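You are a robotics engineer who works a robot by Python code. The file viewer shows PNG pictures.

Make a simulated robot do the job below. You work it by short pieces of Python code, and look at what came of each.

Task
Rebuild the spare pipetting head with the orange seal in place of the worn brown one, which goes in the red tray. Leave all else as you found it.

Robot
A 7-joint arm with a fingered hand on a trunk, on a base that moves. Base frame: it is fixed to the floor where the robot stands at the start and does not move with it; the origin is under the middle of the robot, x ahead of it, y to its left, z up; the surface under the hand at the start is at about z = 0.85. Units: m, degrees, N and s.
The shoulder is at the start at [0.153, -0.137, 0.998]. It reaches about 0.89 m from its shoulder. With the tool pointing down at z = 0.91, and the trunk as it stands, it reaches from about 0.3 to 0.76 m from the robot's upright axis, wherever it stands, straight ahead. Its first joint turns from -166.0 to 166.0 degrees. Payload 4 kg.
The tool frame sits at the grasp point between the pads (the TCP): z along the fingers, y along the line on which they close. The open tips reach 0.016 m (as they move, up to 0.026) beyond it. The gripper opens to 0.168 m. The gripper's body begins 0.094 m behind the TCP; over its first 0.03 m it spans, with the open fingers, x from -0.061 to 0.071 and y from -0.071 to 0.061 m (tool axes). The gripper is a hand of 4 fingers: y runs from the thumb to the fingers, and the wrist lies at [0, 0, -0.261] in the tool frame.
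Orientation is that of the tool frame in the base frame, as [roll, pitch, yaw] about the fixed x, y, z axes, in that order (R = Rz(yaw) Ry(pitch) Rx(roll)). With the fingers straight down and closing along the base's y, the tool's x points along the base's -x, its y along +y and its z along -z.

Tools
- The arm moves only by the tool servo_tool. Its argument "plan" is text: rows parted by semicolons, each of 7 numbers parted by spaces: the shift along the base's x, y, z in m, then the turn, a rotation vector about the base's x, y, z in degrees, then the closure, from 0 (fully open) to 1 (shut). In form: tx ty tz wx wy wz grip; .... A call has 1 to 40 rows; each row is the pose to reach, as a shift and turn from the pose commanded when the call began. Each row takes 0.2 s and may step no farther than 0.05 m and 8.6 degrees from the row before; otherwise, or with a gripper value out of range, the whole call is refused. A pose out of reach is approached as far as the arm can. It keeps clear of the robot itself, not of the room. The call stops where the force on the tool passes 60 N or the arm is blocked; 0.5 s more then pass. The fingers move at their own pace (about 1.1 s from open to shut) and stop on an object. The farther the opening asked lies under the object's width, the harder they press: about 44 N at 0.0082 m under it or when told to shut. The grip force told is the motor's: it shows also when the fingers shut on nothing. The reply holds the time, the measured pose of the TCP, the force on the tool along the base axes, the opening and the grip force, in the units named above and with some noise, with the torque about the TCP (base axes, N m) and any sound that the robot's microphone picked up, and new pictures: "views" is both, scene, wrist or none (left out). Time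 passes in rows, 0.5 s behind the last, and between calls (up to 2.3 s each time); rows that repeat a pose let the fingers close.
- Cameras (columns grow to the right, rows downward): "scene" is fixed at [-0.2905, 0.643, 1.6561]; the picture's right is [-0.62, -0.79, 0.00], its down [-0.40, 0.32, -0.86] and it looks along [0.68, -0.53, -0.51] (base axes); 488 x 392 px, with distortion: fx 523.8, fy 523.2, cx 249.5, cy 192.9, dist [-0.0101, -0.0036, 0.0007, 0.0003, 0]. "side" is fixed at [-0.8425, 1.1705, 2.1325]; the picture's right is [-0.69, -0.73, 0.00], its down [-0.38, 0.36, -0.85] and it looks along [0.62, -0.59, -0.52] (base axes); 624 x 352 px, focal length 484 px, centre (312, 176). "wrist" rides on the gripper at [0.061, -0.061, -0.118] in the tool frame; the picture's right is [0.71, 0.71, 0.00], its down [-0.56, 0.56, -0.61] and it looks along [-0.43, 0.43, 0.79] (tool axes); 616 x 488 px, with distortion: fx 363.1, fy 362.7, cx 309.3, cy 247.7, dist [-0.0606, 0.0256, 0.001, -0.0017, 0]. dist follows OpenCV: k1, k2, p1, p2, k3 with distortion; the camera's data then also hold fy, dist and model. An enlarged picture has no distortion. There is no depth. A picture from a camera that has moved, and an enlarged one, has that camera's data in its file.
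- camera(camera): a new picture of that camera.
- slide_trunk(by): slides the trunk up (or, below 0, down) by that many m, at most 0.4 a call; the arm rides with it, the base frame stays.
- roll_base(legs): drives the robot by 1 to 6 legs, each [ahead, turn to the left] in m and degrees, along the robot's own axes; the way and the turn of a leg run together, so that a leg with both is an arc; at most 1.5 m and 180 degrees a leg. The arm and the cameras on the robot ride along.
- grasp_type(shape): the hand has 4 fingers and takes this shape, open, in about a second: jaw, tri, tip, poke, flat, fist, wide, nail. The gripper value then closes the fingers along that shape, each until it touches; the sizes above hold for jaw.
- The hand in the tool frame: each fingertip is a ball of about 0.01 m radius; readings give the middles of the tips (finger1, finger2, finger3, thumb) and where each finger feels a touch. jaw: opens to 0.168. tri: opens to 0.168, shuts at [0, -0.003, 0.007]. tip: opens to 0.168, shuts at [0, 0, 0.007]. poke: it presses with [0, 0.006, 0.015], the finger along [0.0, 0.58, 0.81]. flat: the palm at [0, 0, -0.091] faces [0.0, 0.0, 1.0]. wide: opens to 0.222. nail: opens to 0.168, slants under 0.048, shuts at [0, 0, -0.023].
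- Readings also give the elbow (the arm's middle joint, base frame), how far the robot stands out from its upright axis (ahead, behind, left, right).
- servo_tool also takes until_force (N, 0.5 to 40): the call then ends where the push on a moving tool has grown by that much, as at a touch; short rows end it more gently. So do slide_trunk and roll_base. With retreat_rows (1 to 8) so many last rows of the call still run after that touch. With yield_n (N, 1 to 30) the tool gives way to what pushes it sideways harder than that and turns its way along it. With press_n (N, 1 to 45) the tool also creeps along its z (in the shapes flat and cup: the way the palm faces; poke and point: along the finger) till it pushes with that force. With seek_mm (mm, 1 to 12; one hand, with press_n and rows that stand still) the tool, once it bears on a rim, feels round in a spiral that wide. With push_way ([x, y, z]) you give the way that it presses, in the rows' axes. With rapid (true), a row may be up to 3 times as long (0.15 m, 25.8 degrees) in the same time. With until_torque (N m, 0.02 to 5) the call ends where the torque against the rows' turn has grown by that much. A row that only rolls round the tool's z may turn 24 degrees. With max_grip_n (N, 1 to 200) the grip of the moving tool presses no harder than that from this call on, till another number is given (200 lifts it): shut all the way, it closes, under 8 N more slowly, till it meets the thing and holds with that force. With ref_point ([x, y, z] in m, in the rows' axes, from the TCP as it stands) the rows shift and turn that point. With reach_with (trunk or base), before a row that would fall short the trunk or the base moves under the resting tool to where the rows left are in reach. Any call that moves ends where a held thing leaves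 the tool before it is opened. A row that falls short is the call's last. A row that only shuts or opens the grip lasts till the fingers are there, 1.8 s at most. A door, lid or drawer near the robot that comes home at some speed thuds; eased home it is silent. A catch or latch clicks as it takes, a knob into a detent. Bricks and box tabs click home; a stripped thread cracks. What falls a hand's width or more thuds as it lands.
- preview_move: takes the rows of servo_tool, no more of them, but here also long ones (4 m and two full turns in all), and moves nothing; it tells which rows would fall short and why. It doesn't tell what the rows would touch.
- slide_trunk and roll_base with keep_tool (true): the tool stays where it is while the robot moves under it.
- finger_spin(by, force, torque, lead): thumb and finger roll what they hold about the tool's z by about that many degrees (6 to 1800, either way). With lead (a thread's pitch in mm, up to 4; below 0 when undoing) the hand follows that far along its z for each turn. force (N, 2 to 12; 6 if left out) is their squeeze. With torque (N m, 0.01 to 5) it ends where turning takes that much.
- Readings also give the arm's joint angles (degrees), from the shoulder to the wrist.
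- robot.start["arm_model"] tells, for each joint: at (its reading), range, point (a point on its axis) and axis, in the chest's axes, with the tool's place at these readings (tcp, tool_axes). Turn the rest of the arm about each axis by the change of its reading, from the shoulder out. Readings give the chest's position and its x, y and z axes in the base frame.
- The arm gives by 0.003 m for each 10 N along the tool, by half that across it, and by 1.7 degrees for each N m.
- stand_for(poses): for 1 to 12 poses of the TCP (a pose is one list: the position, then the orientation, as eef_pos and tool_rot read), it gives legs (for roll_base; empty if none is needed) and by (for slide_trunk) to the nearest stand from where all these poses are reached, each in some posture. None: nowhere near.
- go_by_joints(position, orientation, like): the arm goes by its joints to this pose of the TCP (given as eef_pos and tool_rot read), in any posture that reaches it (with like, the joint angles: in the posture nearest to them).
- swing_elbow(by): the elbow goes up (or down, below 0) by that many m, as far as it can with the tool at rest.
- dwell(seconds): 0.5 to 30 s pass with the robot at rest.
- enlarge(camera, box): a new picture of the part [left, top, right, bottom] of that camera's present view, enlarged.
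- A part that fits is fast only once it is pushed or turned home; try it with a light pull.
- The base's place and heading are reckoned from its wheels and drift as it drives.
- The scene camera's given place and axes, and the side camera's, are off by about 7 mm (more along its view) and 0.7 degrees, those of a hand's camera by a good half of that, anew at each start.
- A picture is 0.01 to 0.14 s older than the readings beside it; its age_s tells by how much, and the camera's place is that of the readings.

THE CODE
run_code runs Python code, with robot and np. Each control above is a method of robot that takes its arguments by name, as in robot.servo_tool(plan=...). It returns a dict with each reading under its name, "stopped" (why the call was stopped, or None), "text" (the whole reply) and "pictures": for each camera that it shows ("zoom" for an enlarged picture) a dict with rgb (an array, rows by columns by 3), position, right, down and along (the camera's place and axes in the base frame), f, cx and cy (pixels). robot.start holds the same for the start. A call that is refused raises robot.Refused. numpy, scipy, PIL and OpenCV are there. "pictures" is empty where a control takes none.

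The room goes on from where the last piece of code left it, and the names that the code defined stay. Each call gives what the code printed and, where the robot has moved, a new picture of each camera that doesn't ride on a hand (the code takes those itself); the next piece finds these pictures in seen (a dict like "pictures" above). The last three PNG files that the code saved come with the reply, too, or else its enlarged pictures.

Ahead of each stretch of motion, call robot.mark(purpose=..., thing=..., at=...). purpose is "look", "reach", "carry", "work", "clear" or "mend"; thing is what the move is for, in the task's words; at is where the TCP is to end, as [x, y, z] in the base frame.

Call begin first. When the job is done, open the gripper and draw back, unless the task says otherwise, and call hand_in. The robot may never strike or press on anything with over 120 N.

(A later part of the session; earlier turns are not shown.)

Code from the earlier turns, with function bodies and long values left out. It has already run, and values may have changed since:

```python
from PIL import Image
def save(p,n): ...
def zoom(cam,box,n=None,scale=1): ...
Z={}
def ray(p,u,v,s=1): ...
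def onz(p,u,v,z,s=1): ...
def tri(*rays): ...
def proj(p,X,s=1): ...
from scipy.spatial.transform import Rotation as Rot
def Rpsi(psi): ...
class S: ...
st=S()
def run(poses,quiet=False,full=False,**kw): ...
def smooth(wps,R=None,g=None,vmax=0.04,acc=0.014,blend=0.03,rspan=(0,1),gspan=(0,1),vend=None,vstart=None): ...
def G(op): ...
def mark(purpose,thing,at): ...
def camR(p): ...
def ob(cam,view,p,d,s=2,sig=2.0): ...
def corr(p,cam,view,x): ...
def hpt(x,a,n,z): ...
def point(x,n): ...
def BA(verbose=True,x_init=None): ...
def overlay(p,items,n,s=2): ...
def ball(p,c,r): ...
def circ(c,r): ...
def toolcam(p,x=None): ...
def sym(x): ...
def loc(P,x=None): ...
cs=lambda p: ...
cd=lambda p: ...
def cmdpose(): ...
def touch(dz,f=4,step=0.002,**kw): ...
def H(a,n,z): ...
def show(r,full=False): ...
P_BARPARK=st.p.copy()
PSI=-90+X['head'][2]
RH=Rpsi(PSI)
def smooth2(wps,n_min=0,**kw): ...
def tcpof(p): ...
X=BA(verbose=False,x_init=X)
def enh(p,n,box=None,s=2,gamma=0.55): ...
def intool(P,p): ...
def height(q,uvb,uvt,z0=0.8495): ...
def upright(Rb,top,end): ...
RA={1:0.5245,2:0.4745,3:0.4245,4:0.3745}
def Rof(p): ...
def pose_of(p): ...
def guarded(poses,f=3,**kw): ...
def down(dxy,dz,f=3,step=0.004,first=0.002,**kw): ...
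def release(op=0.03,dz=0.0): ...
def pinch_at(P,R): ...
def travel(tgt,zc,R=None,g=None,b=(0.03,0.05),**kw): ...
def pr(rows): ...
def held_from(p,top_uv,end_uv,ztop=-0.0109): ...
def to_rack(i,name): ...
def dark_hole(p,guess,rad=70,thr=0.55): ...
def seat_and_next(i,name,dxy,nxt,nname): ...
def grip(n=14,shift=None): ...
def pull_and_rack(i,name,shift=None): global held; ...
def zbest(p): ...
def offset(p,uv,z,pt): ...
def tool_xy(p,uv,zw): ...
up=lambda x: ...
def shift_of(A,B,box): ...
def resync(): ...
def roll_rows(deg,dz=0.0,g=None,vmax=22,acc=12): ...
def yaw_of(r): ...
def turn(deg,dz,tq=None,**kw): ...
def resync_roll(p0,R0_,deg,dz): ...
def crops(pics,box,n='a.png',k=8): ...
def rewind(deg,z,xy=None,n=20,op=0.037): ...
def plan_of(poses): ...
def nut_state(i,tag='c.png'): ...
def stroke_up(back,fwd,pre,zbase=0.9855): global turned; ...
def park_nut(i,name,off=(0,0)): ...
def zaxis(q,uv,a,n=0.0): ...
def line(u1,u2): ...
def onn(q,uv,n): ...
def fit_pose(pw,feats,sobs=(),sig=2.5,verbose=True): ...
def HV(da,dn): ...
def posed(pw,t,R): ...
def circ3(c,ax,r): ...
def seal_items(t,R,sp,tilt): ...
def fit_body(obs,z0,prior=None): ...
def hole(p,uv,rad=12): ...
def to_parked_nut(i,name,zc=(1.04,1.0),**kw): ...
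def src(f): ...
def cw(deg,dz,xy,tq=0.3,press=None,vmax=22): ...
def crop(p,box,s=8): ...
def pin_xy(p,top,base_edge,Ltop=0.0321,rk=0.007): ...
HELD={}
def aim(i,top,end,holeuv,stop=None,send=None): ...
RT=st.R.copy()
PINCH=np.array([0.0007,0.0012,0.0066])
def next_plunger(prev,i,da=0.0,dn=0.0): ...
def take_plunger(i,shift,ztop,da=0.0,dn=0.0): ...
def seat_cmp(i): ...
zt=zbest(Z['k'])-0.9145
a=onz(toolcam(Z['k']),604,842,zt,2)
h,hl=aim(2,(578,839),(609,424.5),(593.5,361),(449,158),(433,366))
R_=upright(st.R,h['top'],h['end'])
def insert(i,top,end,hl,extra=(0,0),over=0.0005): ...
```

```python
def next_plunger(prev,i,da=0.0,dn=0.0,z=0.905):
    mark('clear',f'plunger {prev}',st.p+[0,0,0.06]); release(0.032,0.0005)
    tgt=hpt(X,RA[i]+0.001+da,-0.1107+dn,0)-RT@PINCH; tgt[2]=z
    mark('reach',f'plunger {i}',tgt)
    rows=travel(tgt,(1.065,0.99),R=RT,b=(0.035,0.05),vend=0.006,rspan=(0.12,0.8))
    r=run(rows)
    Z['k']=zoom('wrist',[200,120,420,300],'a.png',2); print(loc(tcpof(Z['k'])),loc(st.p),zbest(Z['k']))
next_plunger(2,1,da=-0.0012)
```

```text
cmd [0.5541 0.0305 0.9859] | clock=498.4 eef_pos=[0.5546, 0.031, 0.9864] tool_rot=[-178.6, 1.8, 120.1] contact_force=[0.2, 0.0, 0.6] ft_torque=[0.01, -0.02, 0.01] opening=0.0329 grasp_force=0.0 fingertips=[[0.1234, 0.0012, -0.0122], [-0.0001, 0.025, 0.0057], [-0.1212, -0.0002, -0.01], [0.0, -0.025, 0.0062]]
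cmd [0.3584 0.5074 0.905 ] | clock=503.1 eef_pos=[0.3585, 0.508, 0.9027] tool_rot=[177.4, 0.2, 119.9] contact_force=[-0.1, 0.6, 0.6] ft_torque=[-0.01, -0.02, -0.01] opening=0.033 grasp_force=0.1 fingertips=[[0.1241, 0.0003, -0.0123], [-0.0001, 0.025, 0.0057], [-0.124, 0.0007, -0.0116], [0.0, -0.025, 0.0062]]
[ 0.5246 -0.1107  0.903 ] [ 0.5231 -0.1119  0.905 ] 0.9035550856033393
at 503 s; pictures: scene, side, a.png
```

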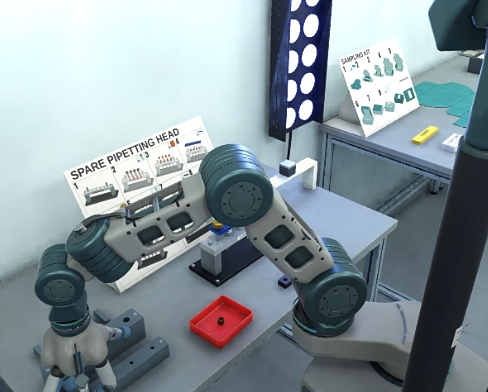

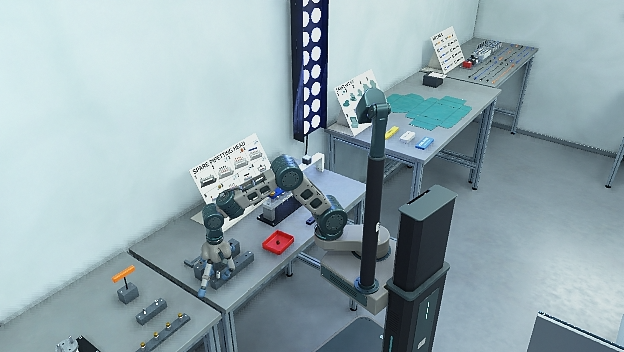

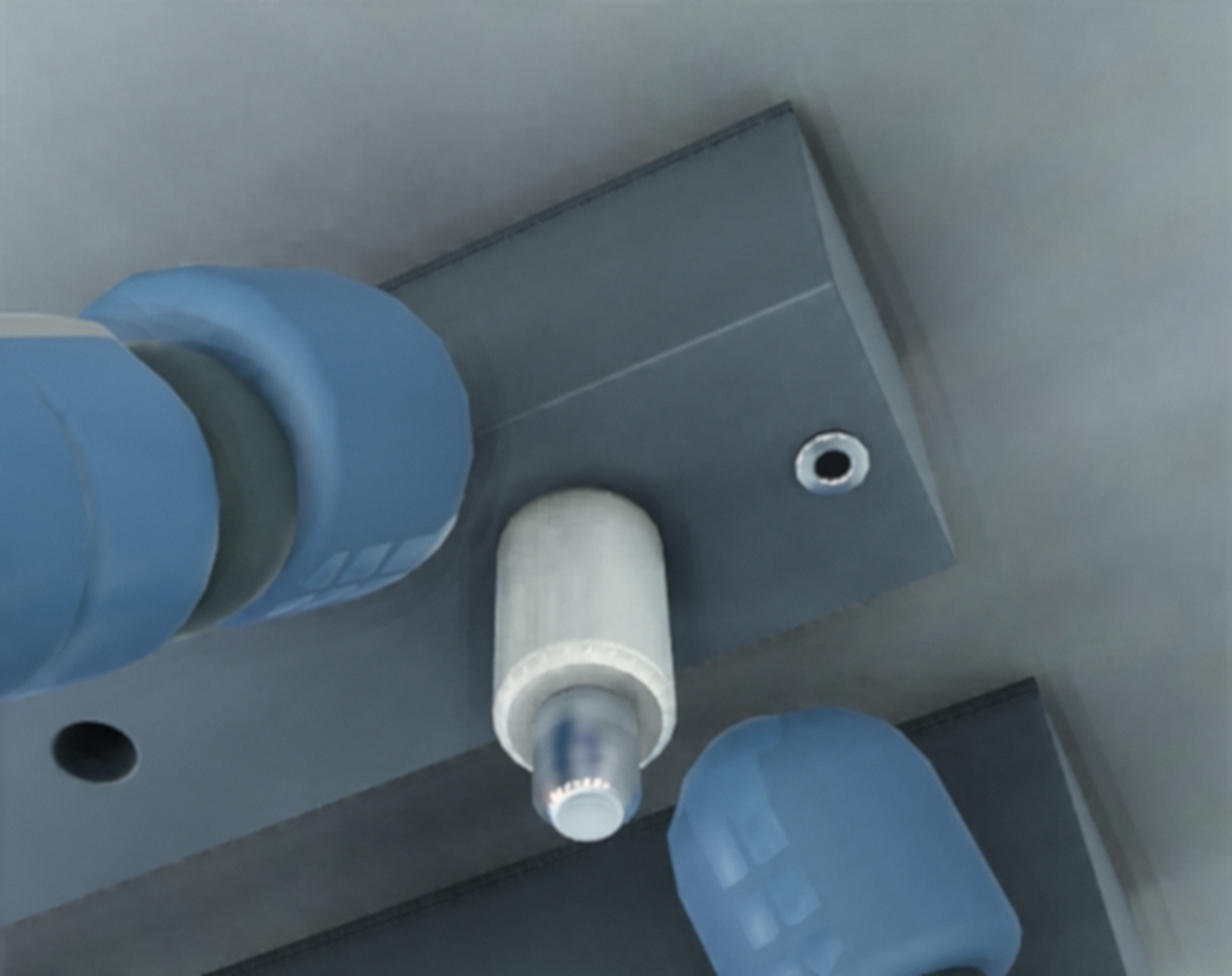

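```python
zt=0.9033-0.9145; a=onz(toolcam(Z['k']),588,816,zt,2); print(a)
sh=a[:2]-[0.001,0.0032]
def grip(n=14,shift=None,dz=0.0):
    p=st.p if shift is None else st.p+st.R@np.array([shift[0],shift[1],0])+[0,0,dz or GDZ]
    rows=[(p,st.R,st.g)] if shift is not None else []
    r=run(rows+[(p,st.R,1.0)],max_grip_n=n)
    if r['grasp_force']<0.6*n: r=run([(st.p,st.R,1.0)])
    return r
GDZ=0.0008
take_plunger(1,sh,zt+0.0006,da=0.0006,dn=-0.0007); GDZ=0.0
```

```text
[ 0.0002  0.0012 -0.0112]
cmd [0.3571 0.5058 0.9057] | clock=505.1 eef_pos=[0.3586, 0.5063, 0.9044] tool_rot=[177.3, 0.3, 119.9] contact_force=[1.3, 0.6, -0.1] ft_torque=[0.05, -0.02, 0.0] opening=0.0117 grasp_force=14.5 fingertips=[[0.1102, 0.0003, -0.0017], [0.0002, 0.0133, 0.006], [-0.1106, -0.0002, -0.0015], [0.0001, -0.0122, 0.0049]] touch=[None, [0.0005, 0.0065, 0.0065], None, [0.0015, -0.0056, 0.005]]
pinch centre [0.001  0.0004 0.0057]
cmd [0.5473 0.0633 1.0243] | clock=510.2 eef_pos=[0.5469, 0.0635, 1.0244] tool_rot=[177.3, 0.2, 119.8] contact_force=[0.2, 0.3, 0.7] ft_torque=[0.02, 0.0, 0.02] opening=0.0118 grasp_force=13.8 fingertips=[[0.0978, -0.0004, 0.0052], [0.0002, 0.0133, 0.006], [-0.0979, -0.0005, 0.005], [0.0001, -0.0122, 0.0049]] touch=[None, [0.0012, 0.0068, 0.0054], None, [0.0004, -0.0057, 0.0051]]
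[ 0.0545 -0.0019  1.0247] [ 0.0528 -0.0036  1.0243] 1.024466492755101
at 510 s; pictures: scene, side, a.png, c.png, b.png
```

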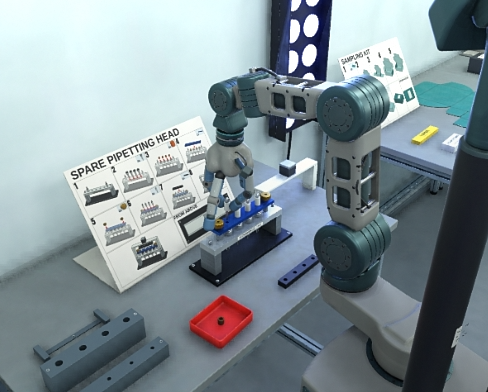

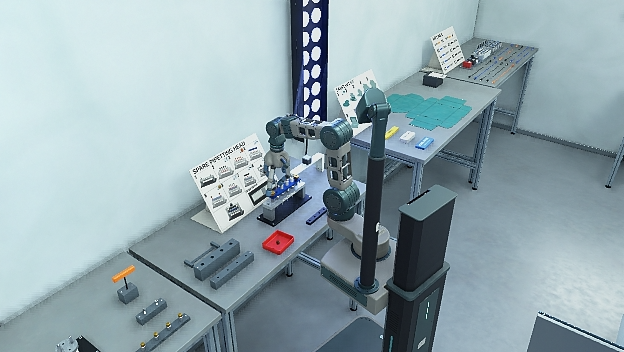

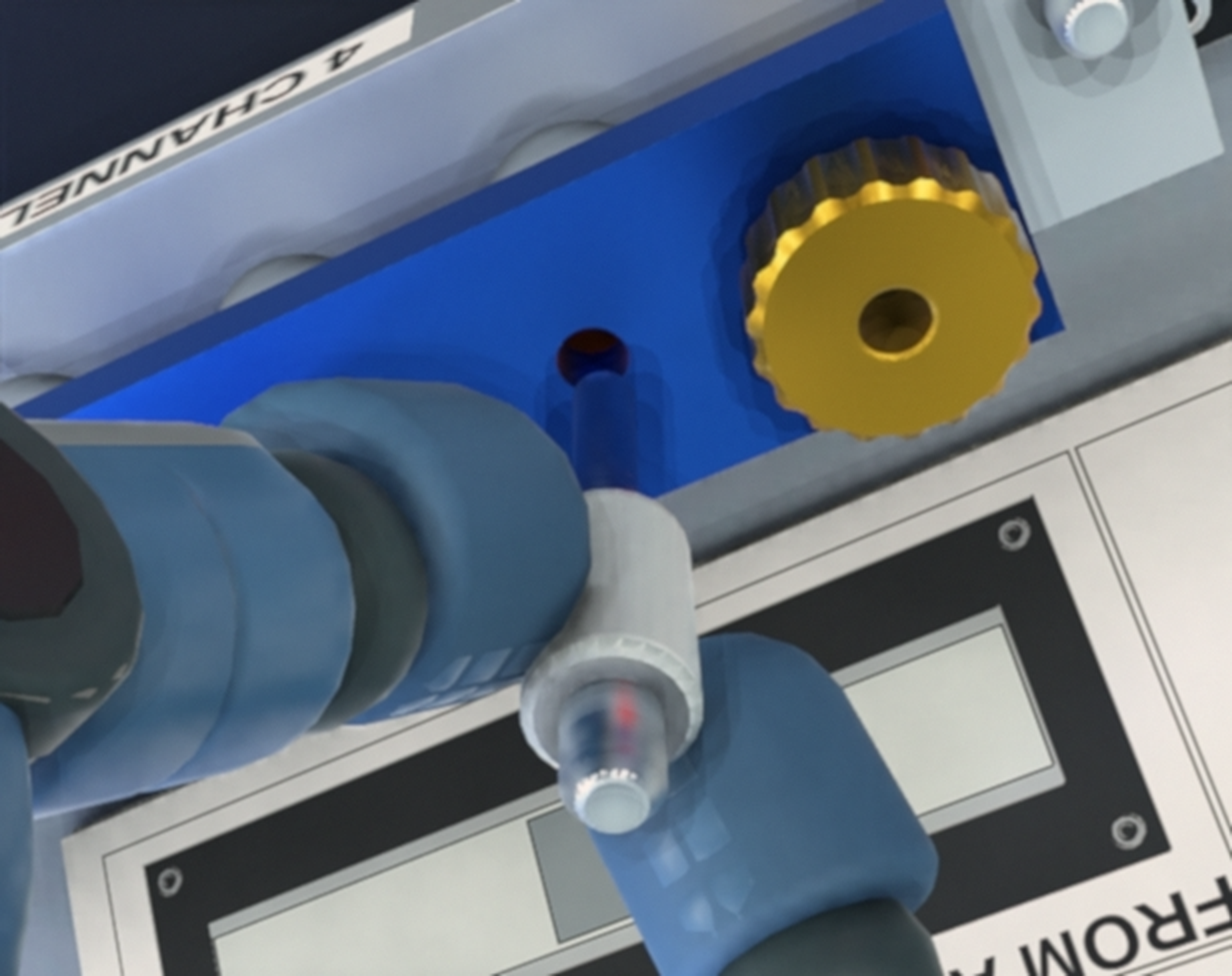

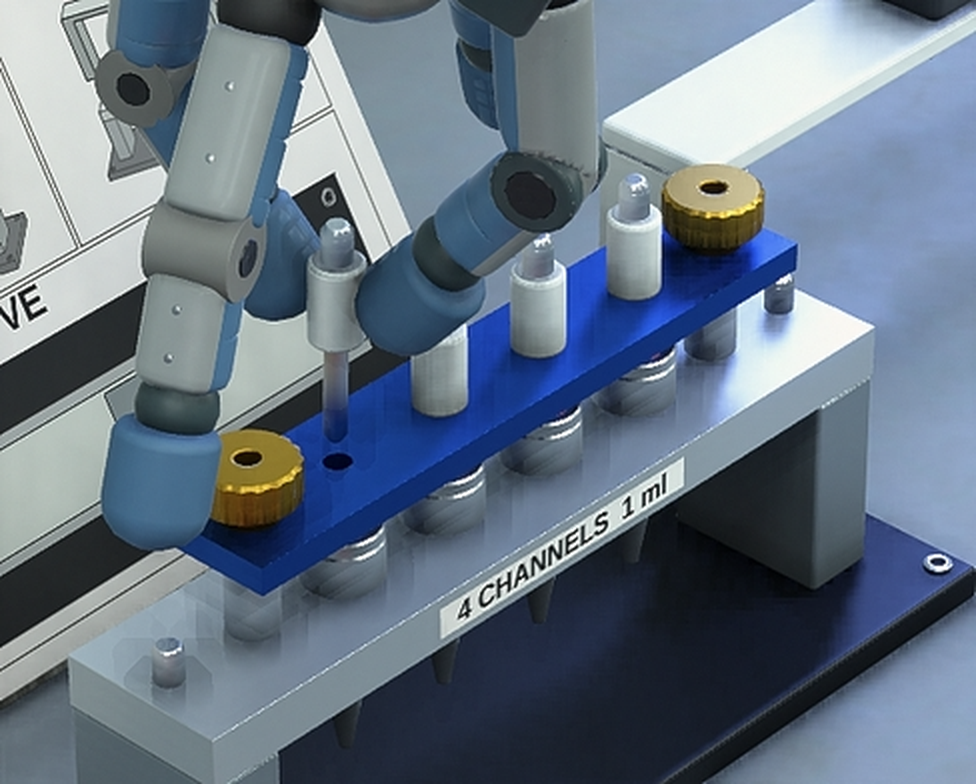

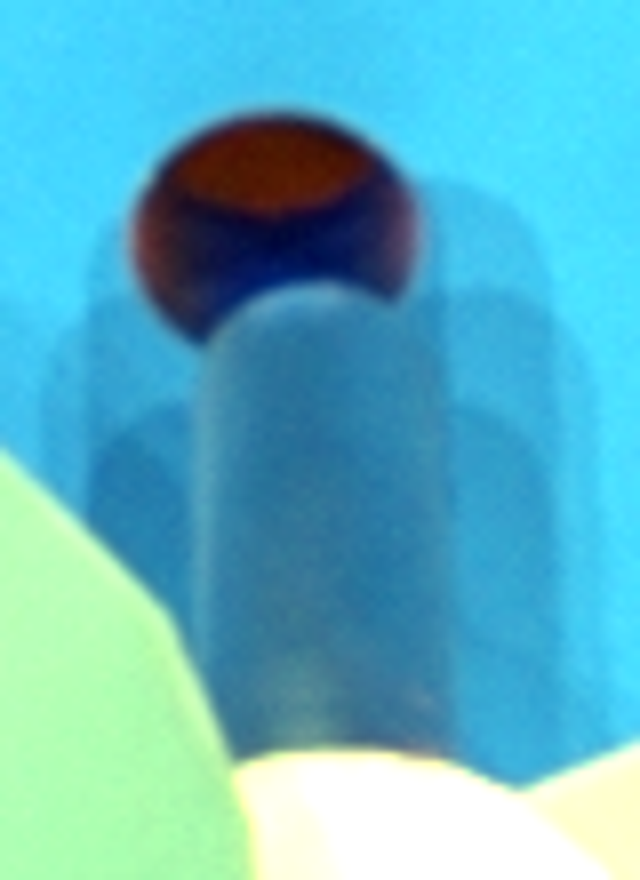

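```python
HELD[1]=-0.0100
h,hl=aim(1,(612,807),(604,401),(593,359),(336,225),(336,432))
R_=upright(st.R,h['top'],h['end']); print(Rot.from_matrix(R_@st.R.T).as_rotvec(degrees=True)); print('offset world',st.R@(hl-h['end']))
```

```text
{'top': array([ 0.0013,  0.0026, -0.01  ]), 'end': array([0.0015, 0.0014, 0.0487])}
hole (tool) [0.0008 0.0006 0.0572] head [0.0556 0.0002 0.9673]  end [0.0565 0.0004 0.9758] top [ 0.0559 -0.001   1.0345]
scene shift [0.0003 0.0011 0.    ]
top tri [ 0.0019  0.002  -0.0109] gap 4.2433897147762233e-05
end tri [0.0019 0.001  0.0478] gap 0.00045267130810477756
[-0.9728  1.4795  0.    ]
offset world [ 0.     -0.0009 -0.0085]
at 510 s; pictures: none, as the robot has not moved
```

```python
insert(1,(0.0015,0.0024,-0.0104),(0.0016,0.0012,0.0483),hl)
seat_cmp(1)
```

```text
cmd [0.5488 0.0632 0.9883] | clock=512.8 eef_pos=[0.5486, 0.0647, 0.9897] tool_rot=[178.9, 0.3, 119.9] contact_force=[0.3, -0.2, -0.2] ft_torque=[-0.01, 0.0, 0.01] opening=0.0118 grasp_force=14.3 fingertips=[[0.0978, -0.0004, 0.0052], [0.0002, 0.0133, 0.006], [-0.0979, -0.0005, 0.005], [0.0001, -0.0122, 0.0049]] touch=[None, [0.0009, 0.0065, 0.0061], None, [0.0012, -0.0057, 0.0044]]
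expected seat 0.9888234183671426
(array([ 0.375, -1.375]), 0.8435060977935791)
at 513 s; pictures: scene, side, a.png, c.png, b.png
```

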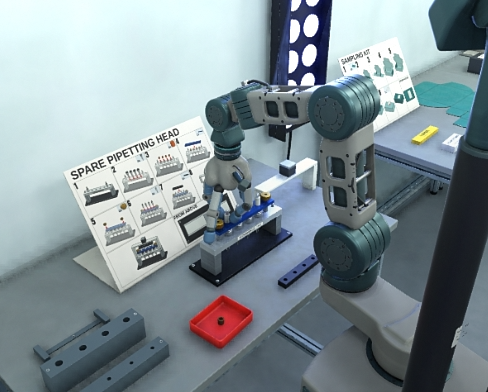

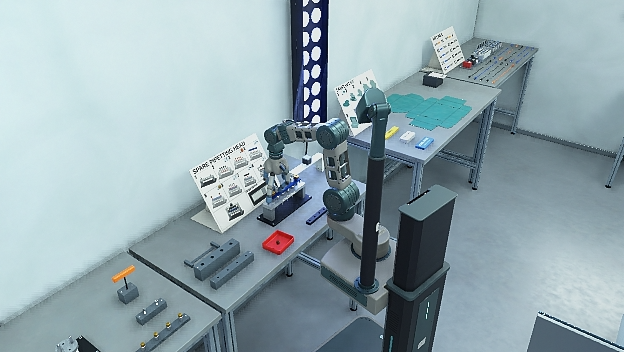

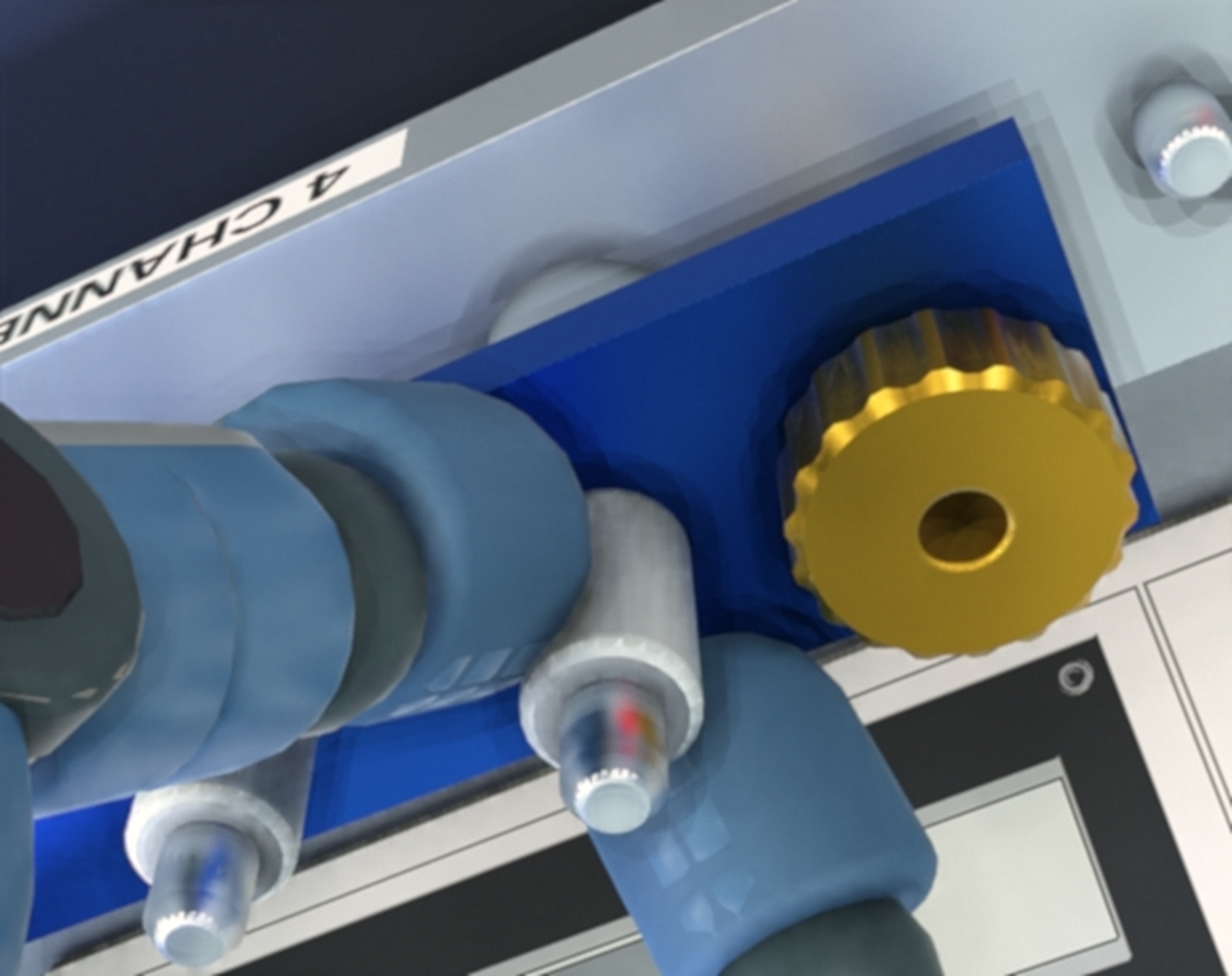

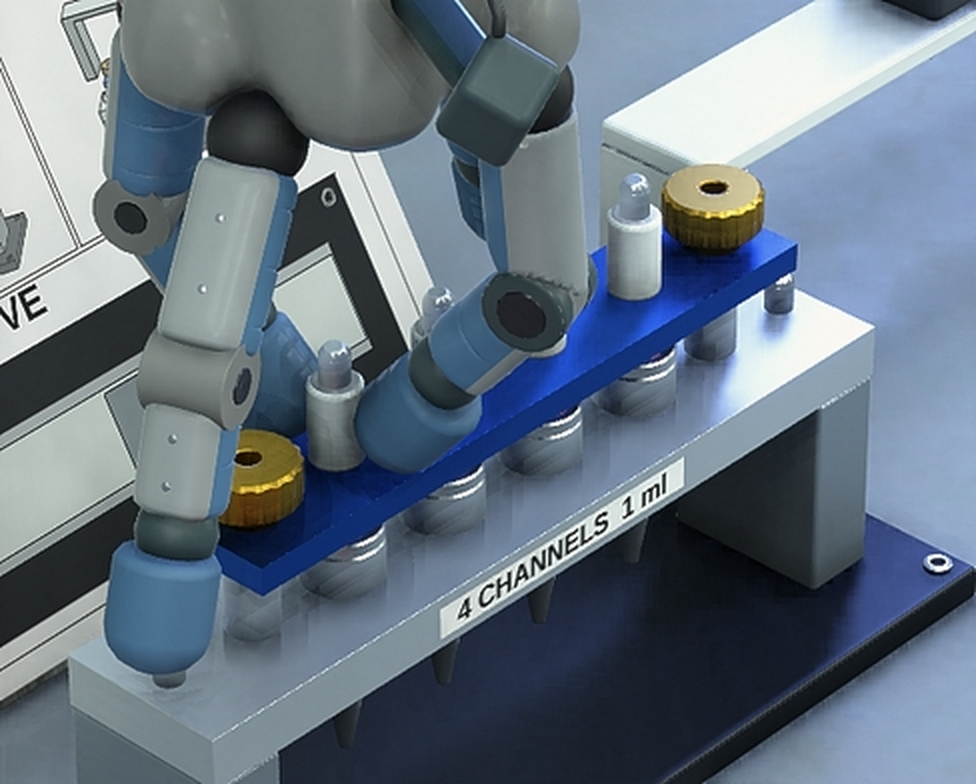

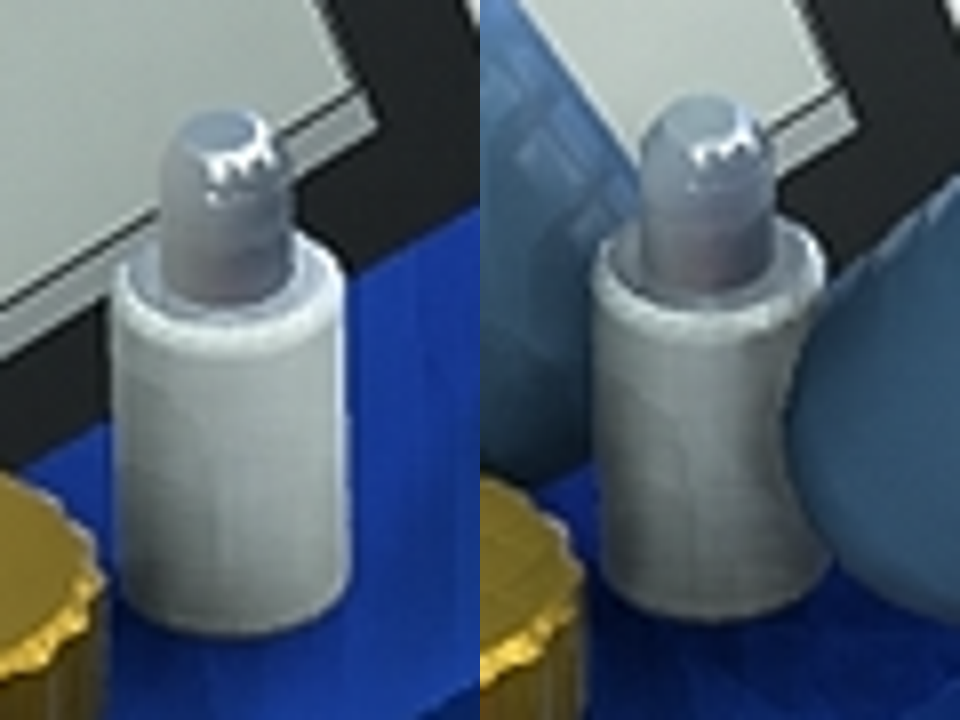

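```python
mark('clear','plunger 1',st.p+[0,0,0.06])
r=run([(st.p-[0,0,0.0012],st.R,st.g),(st.p-[0,0,0.0012],st.R,G(0.032))])
mark('reach','black bar',P_BARPARK)
tgt=np.r_[P_BARPARK[:2],0.965]
rows=travel(tgt,(1.06,1.04),R=RH,g=G(0.09),b=(0.03,0.05),rspan=(0.2,0.85),gspan=(0.5,1),vend=0.012)
r=run(rows)
r=robot.grasp_type(shape='jaw'); st.g=0; show(r)
Z['k']=zoom('wrist',[0,0,616,488],'a.png',2); print(tcpof(Z['k']),st.p)
Z['ks']=zoom('scene',[195,175,290,255],'c.png',2)
Z['kb']=zoom('scene',[260,235,340,300],'b.png',2)
```

```text
cmd [0.5488 0.0632 0.9871] | clock=514.3 eef_pos=[0.5486, 0.0633, 0.9882] tool_rot=[178.9, 0.3, 119.9] contact_force=[0.1, -0.3, 0.0] ft_torque=[0.03, 0.0, -0.01] opening=0.032 grasp_force=0.0 fingertips=[[0.1228, -0.0006, -0.0126], [0.0001, 0.0252, 0.0069], [-0.1232, -0.0002, -0.0124], [0.0, -0.0246, 0.0067]]
cmd [ 0.4073 -0.0459  0.965 ] | clock=517.0 eef_pos=[0.407, -0.0449, 0.9661] tool_rot=[-179.9, 0.3, 100.1] contact_force=[0.2, -0.2, 0.2] ft_torque=[0.03, 0.02, 0.01] opening=0.089 grasp_force=0.0 fingertips=[[0.1243, -0.0001, -0.0112], [-0.0008, 0.0544, 0.0076], [-0.1243, -0.0002, -0.0136], [0.0002, -0.0544, 0.0076]]
cmd [ 0.4073 -0.0459  0.965 ] | clock=517.9 eef_pos=[0.4072, -0.0446, 0.966] tool_rot=[-179.9, 0.3, 100.1] contact_force=[0.7, -0.1, 0.1] ft_torque=[-0.02, 0.0, 0.01] opening=0.1682 grasp_force=0.0 fingertips=[[0.0955, -0.0002, 0.0061], [-0.001, 0.0919, 0.0074], [-0.095, 0.0, 0.0056], [0.0, -0.0928, 0.0068]]
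[ 0.4074 -0.0456  0.9665] [ 0.4073 -0.0459  0.965 ]
at 518 s; pictures: scene, side, a.png, c.png, b.png
```

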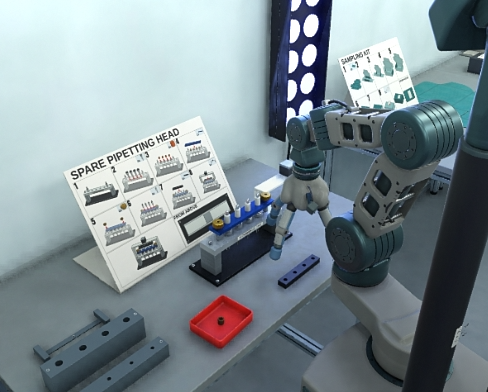

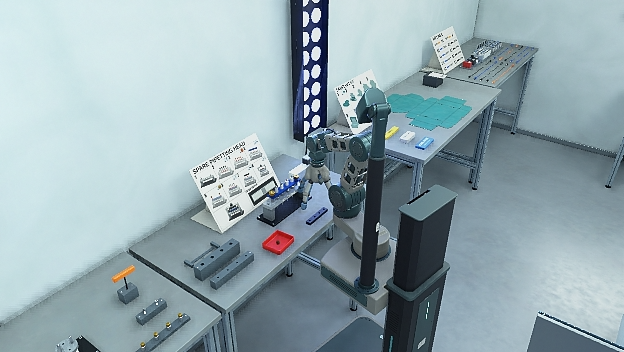

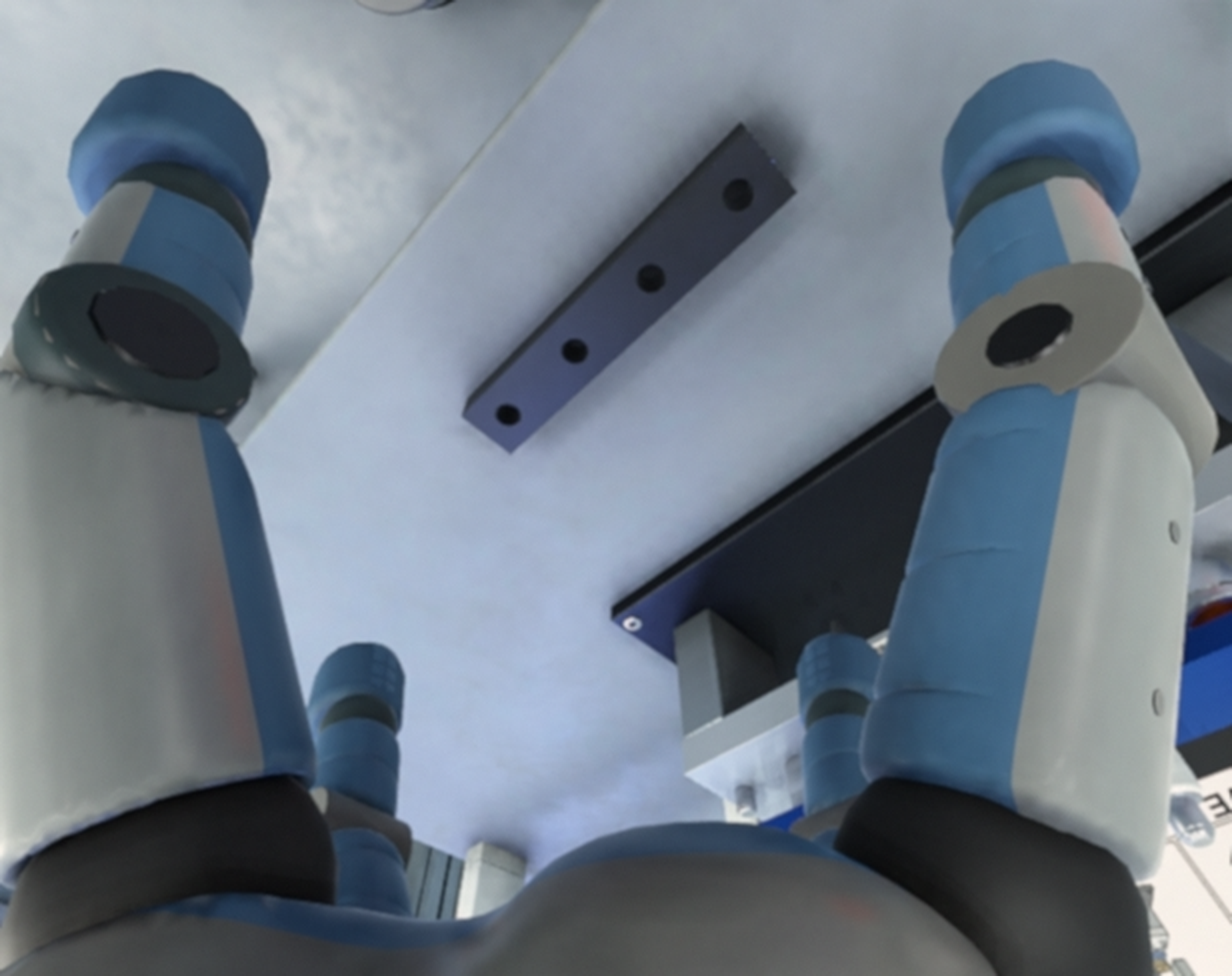

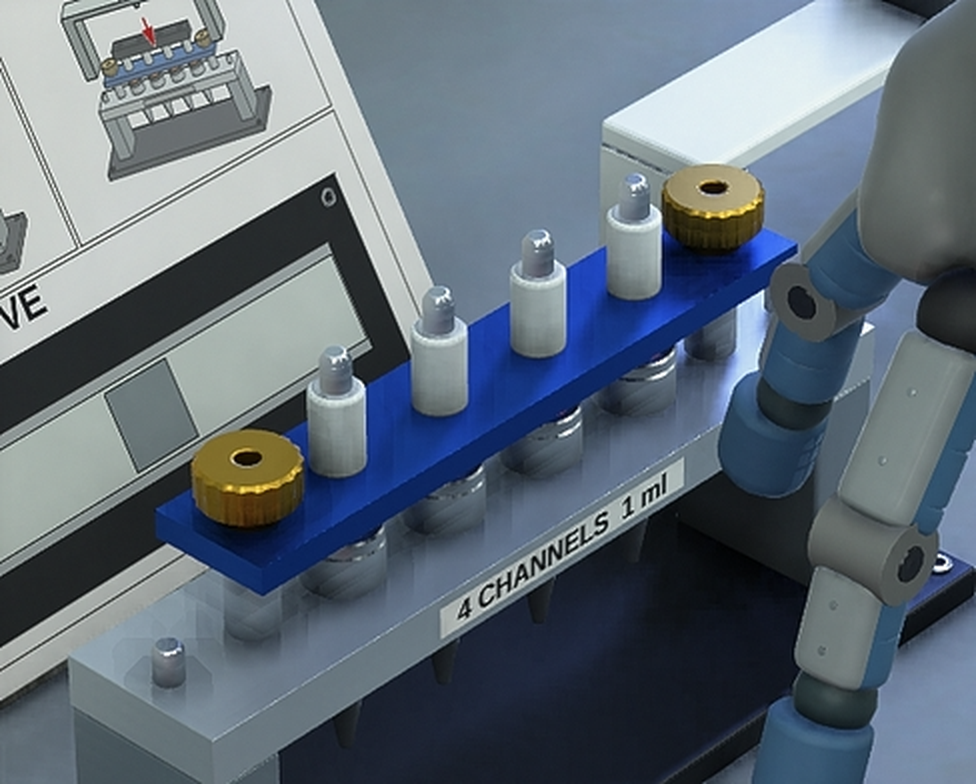

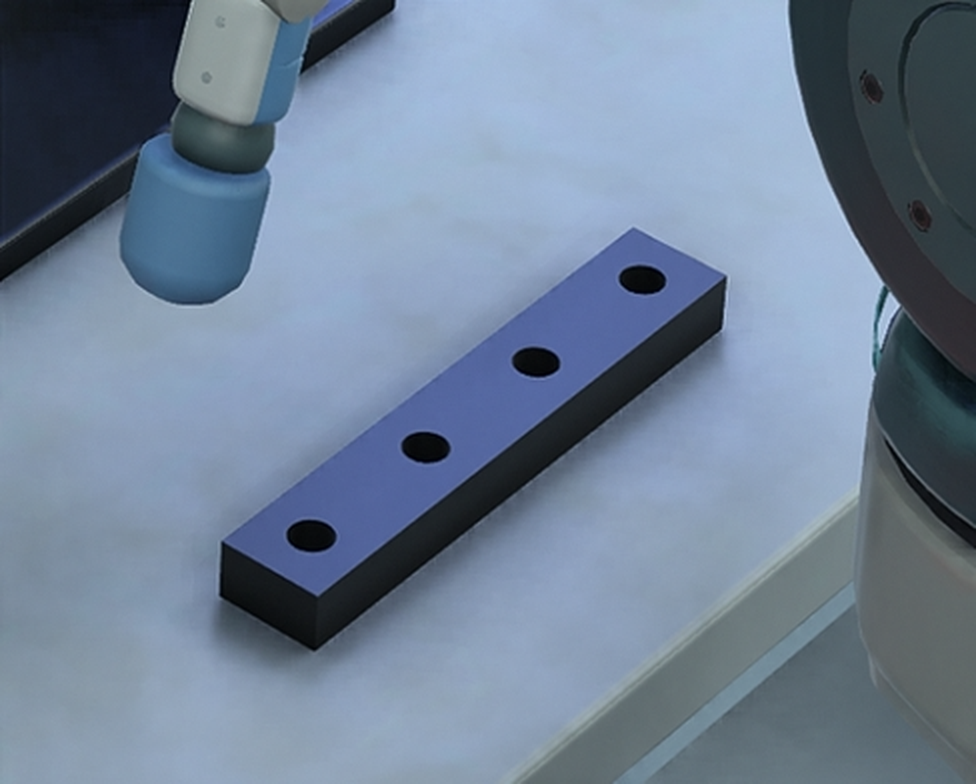

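```python
p=Z['k']; t,R=pose_of(p); q=corr(p,'wrist',None,X)
hs=np.array([onz(q,*uv,0.8635,2) for uv in [(737,195),(651,278),(574,350),(508,414)]]); print(hs,np.linalg.norm(np.diff(hs,axis=0),axis=1))
c=hs.mean(0); d=hs[0]-hs[3]; print('centre',c,'rel tcp',c-t,'yaw',np.degrees(np.arctan2(d[1],d[0])),'tool yaw',Rot.from_matrix(R).as_euler('xyz',degrees=True))
s=cs(Z['kb']); h2=np.array([onz(s,*uv,0.8635,2) for uv in [(311,536),(425,447),(536,362),(642,279)]]); d=h2[0]-h2[3]; print(h2.mean(0),np.degrees(np.arctan2(d[1],d[0])),np.linalg.norm(np.diff(h2,axis=0),axis=1))
print('hole dia',np.linalg.norm(onz(s,287,536,0.8635,2)-onz(s,336,536,0.8635,2)))
s=cs(Z['ks']); print('pin dia',np.linalg.norm(onz(s,320,375,0.992,2)-onz(s,352,375,0.992,2)))
for uv in [(334,351),(438,291),(538,235),(635,179)]: print(loc(onz(s,*uv,0.9994,2)))
s=cs(Z['s7'])
Image.fromarray(Z['s7']['rgb']).resize((976,784),Image.LANCZOS).save('a.png')
Image.fromarray(Z['s5']['rgb']).resize((976,784),Image.LANCZOS).save('b.png')
```

```text
[[ 0.3992  0.0063  0.8635]
 [ 0.4057 -0.0285  0.8635]
 [ 0.4117 -0.064   0.8635]
 [ 0.4183 -0.0991  0.8635]] [0.0355 0.0359 0.0357]
centre [ 0.4087 -0.0463  0.8635] rel tcp [ 0.0016 -0.0001 -0.1031] yaw 100.26418857361895 tool yaw [-179.815     0.2587  100.023 ]
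[ 0.4101 -0.0449  0.8635] 100.43397312922897 [0.036  0.036  0.0361]
hole dia 0.00948543088046798
pin dia 0.00764981240088728
[ 0.0551 -0.0005  0.9994]
[ 0.0189 -0.0003  0.9994]
[-0.0166 -0.0006  0.9994]
[-0.0529 -0.0004  0.9994]
at 518 s; pictures: a.png, b.png
```

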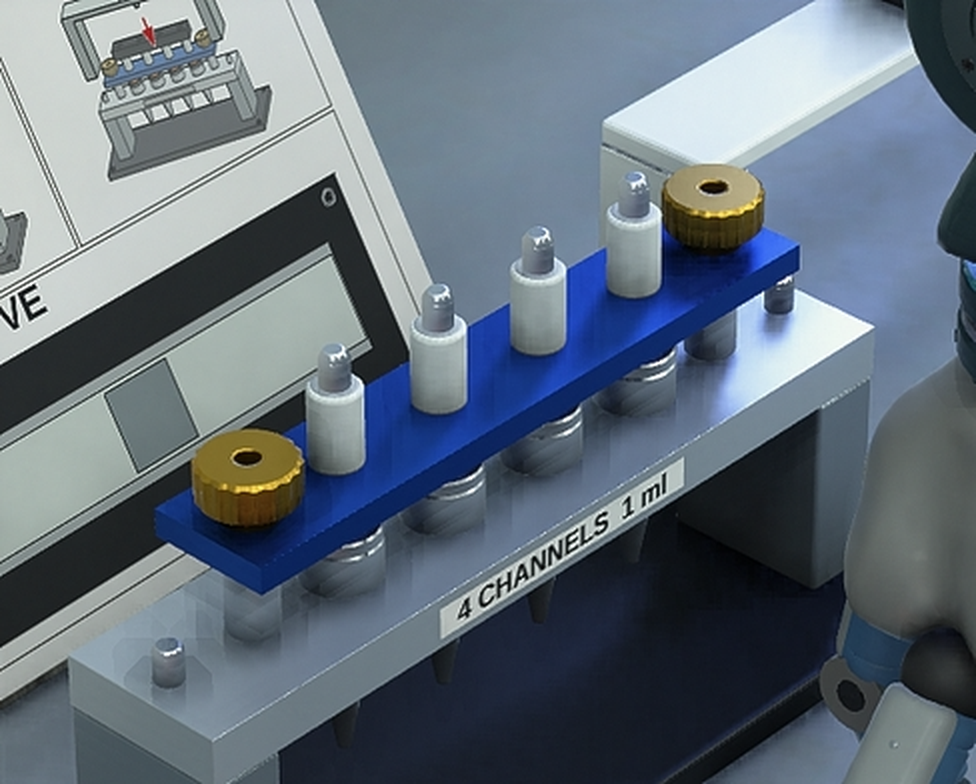

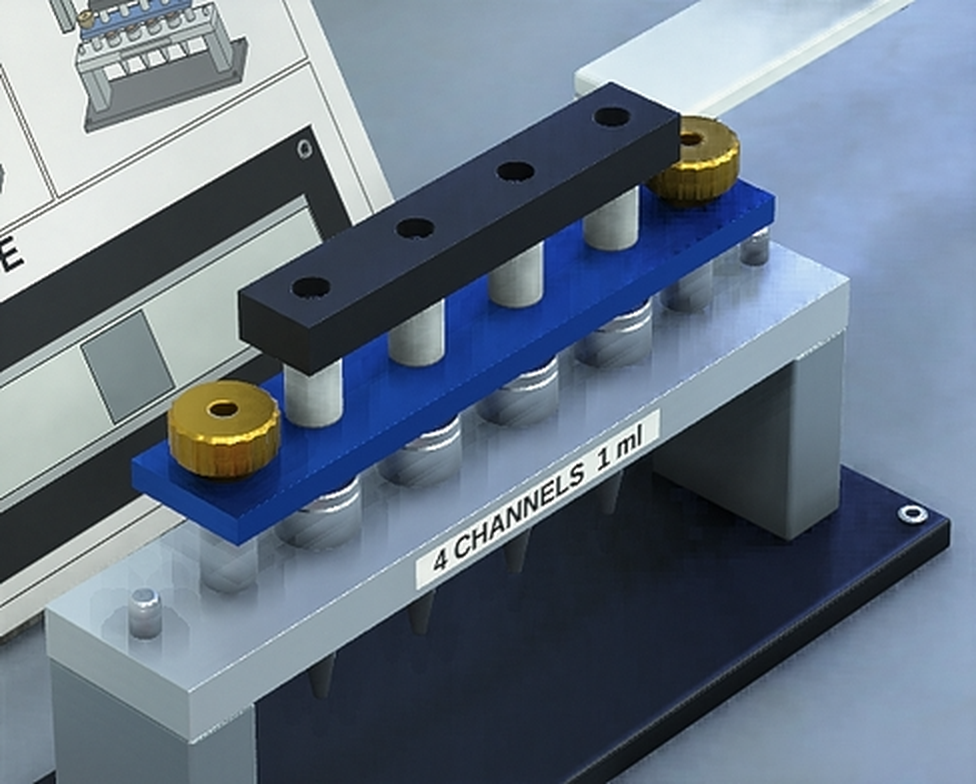

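```python
RB=Rpsi(PSI+0.2)
tgt=np.array([0.4087,-0.0458,0.874])
mark('reach','black bar',np.r_[tgt[:2],0.8683])
rows=smooth([tgt],R=RB,g=G(0.152),vend=0.008,gspan=(0,0.5))
r=run(rows)
Z['k']=zoom('wrist',[0,0,616,488],'a.png',2); print(tcpof(Z['k']),st.p,zbest(Z['k']))
Z['kb']=zoom('scene',[255,225,345,300],'b.png',2)
```

```text
cmd [ 0.4087 -0.0458  0.874 ] | clock=519.7 eef_pos=[0.4081, -0.046, 0.8739] tool_rot=[-179.9, 0.3, 100.1] contact_force=[0.0, 0.4, 0.9] ft_torque=[0.03, 0.01, 0.01] opening=0.1516 grasp_force=0.0 fingertips=[[0.0852, 0.0, 0.0068], [0.0, 0.0861, 0.0069], [-0.0846, 0.0001, 0.0064], [0.0006, -0.0859, 0.0069]]
[ 0.4094 -0.0461  0.8756] [ 0.4087 -0.0458  0.874 ] 0.8744999999999999
at 520 s; pictures: scene, side, a.png, b.png
```

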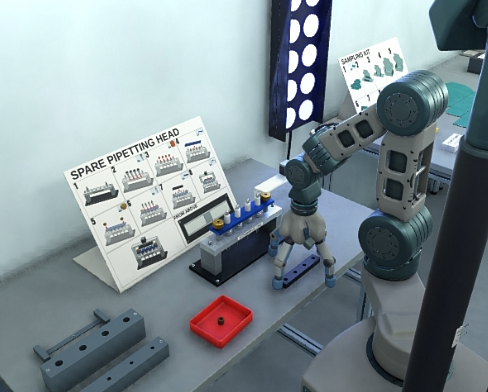

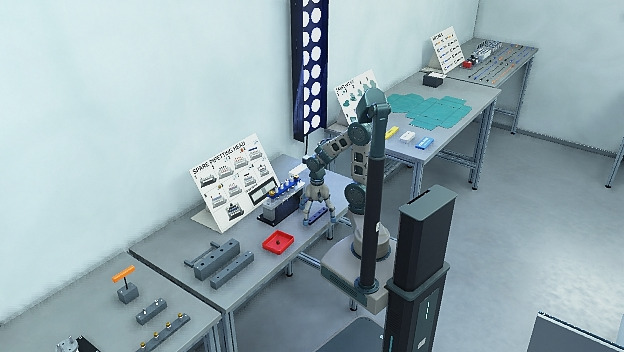

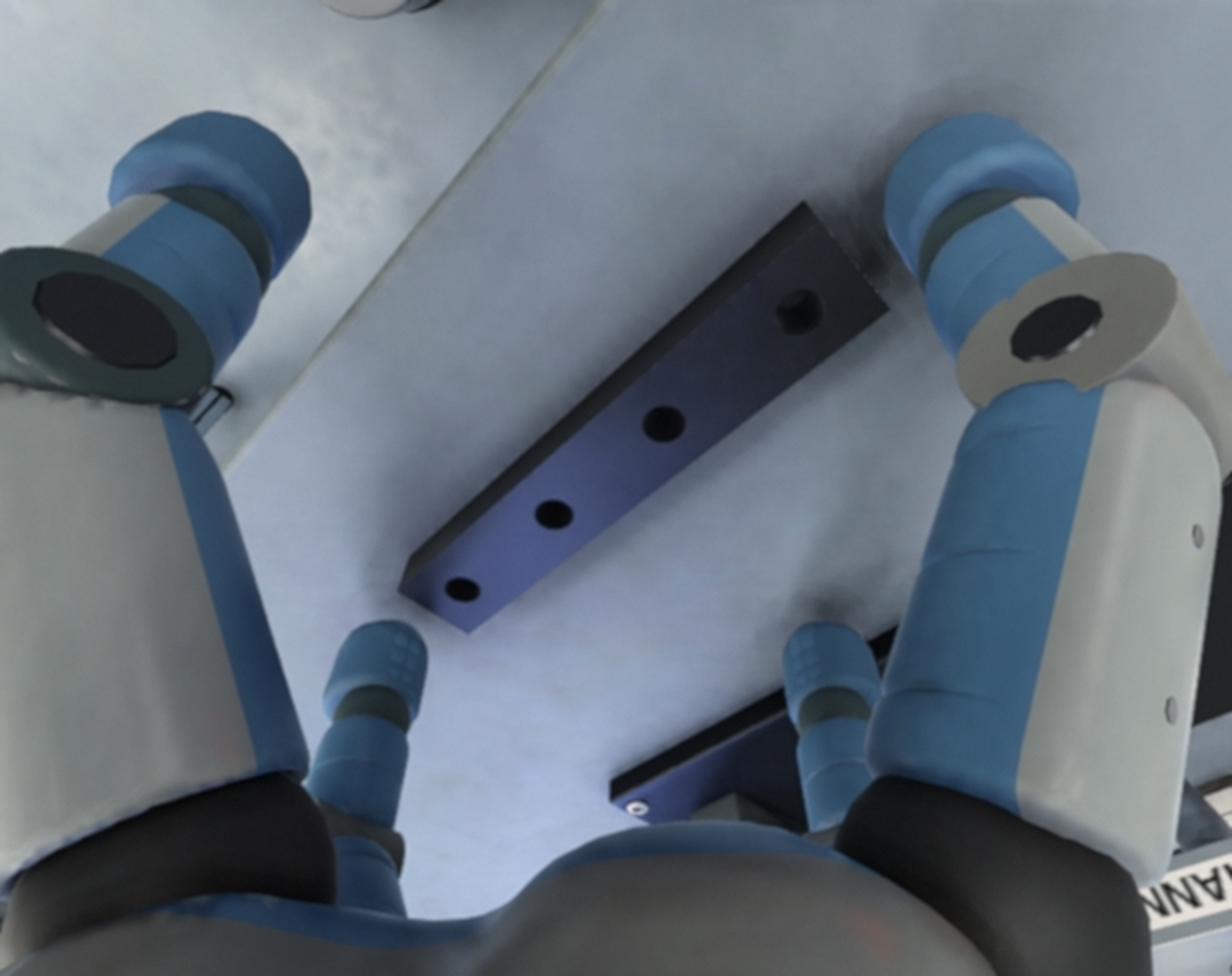

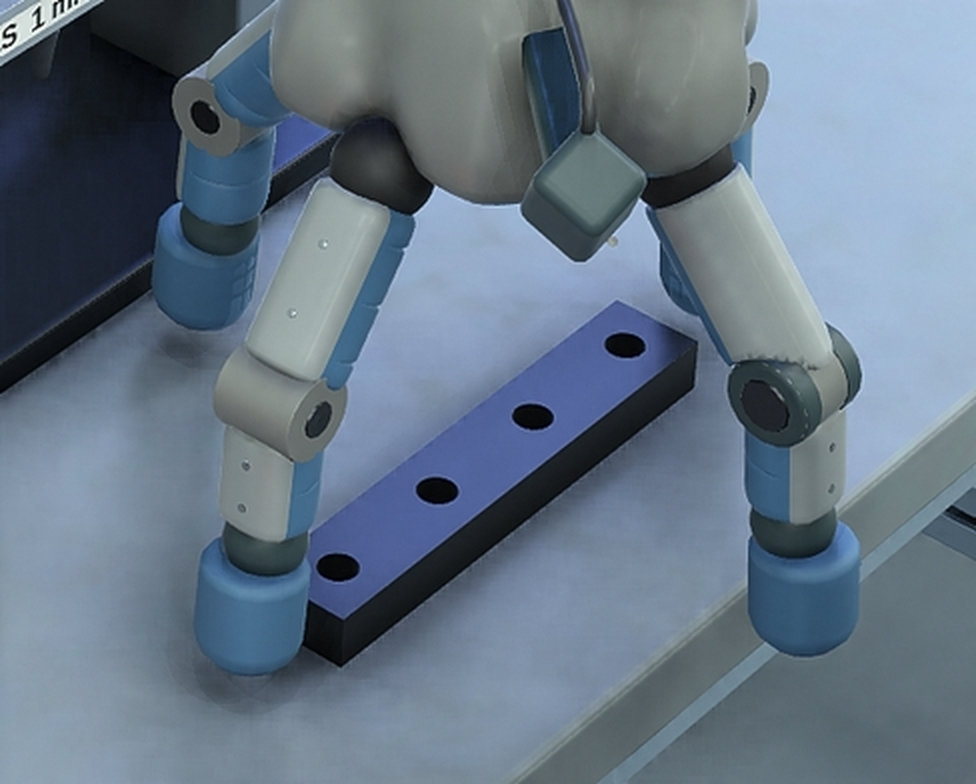

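```python
p=Z['k']; t,R=pose_of(p)
hs=np.array([tool_xy(p,uv,0.8635) for uv in [(799,312),(663,424),(554,514),(463,589)]]); print(hs,hs.mean(0),np.linalg.norm(np.diff(hs,axis=0),axis=1))
c=hs.mean(0); d=hs[0]-hs[3]; print(np.degrees(np.arctan2(d[1],d[0])))
```

```text
[[ 0.0541 -0.0003  0.011 ]
 [ 0.0185 -0.0002  0.011 ]
 [-0.0166 -0.      0.011 ]
 [-0.0518  0.0001  0.011 ]] [ 0.0011 -0.0001  0.011 ] [0.0356 0.0351 0.0352]
-0.2012089390776763
at 520 s; pictures: none, as the robot has not moved
```

```python
d=st.R@np.array([0.0004,0.0005,0])
r=down(d[:2],0.0060,f=2.5,step=0.002)
r=grip(16)
Z['g']=zoom('wrist',[130,60,490,345],'a.png',2); print(tcpof(Z['g']),st.p,zbest(Z['g']))
Z['kb']=zoom('scene',[255,225,345,300],'b.png',2)
```

```text
cmd [ 0.4091 -0.0453  0.868 ] | clock=520.8 eef_pos=[0.409, -0.0446, 0.8685] tool_rot=[-179.9, 0.3, 100.1] contact_force=[0.8, -0.4, -0.3] ft_torque=[-0.01, 0.03, -0.02] opening=0.1532 grasp_force=0.0 fingertips=[[0.0867, 0.0007, 0.0061], [0.0, 0.0862, 0.0072], [-0.0846, 0.0001, 0.0064], [0.0006, -0.0859, 0.0069]]
cmd [ 0.4091 -0.0453  0.868 ] | clock=525.5 eef_pos=[0.4096, -0.0448, 0.869] tool_rot=[-180.0, 0.3, 100.1] contact_force=[-0.7, -0.2, 4.3] ft_torque=[0.01, -0.04, -0.02] opening=0.0534 grasp_force=9.2 fingertips=[[0.0752, -0.0003, 0.0073], [0.0003, 0.0251, 0.0081], [-0.0846, 0.0001, 0.0064], [-0.0006, -0.0149, 0.0087]] touch=[None, [0.0002, 0.0213, 0.0125], None, [0.001, -0.0099, 0.0119]]
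    mean force: [0.04, 0.12, 0.13]
cmd [ 0.4091 -0.0453  0.868 ] | clock=526.1 eef_pos=[0.4074, -0.0447, 0.8684] tool_rot=[-179.9, 0.3, 100.1] contact_force=[0.1, 0.4, -0.8] ft_torque=[0.04, 0.0, 0.01] opening=0.0564 grasp_force=16.2 fingertips=[[0.0717, 0.0, 0.0068], [0.0, 0.0229, 0.0063], [-0.0759, 0.0, 0.0082], [-0.0002, -0.0137, 0.0067]] touch=[[0.0643, -0.0001, 0.0059], [-0.0002, 0.0179, 0.0058], [-0.0693, 0.0002, 0.0069], [0.0001, -0.007, 0.0063]]
    mean force: [-0.41, -0.06, 0.61]
[ 0.4088 -0.0431  0.8677] [ 0.4091 -0.0453  0.868 ] 0.8680333333333333
at 526 s; pictures: scene, side, a.png, b.png
```

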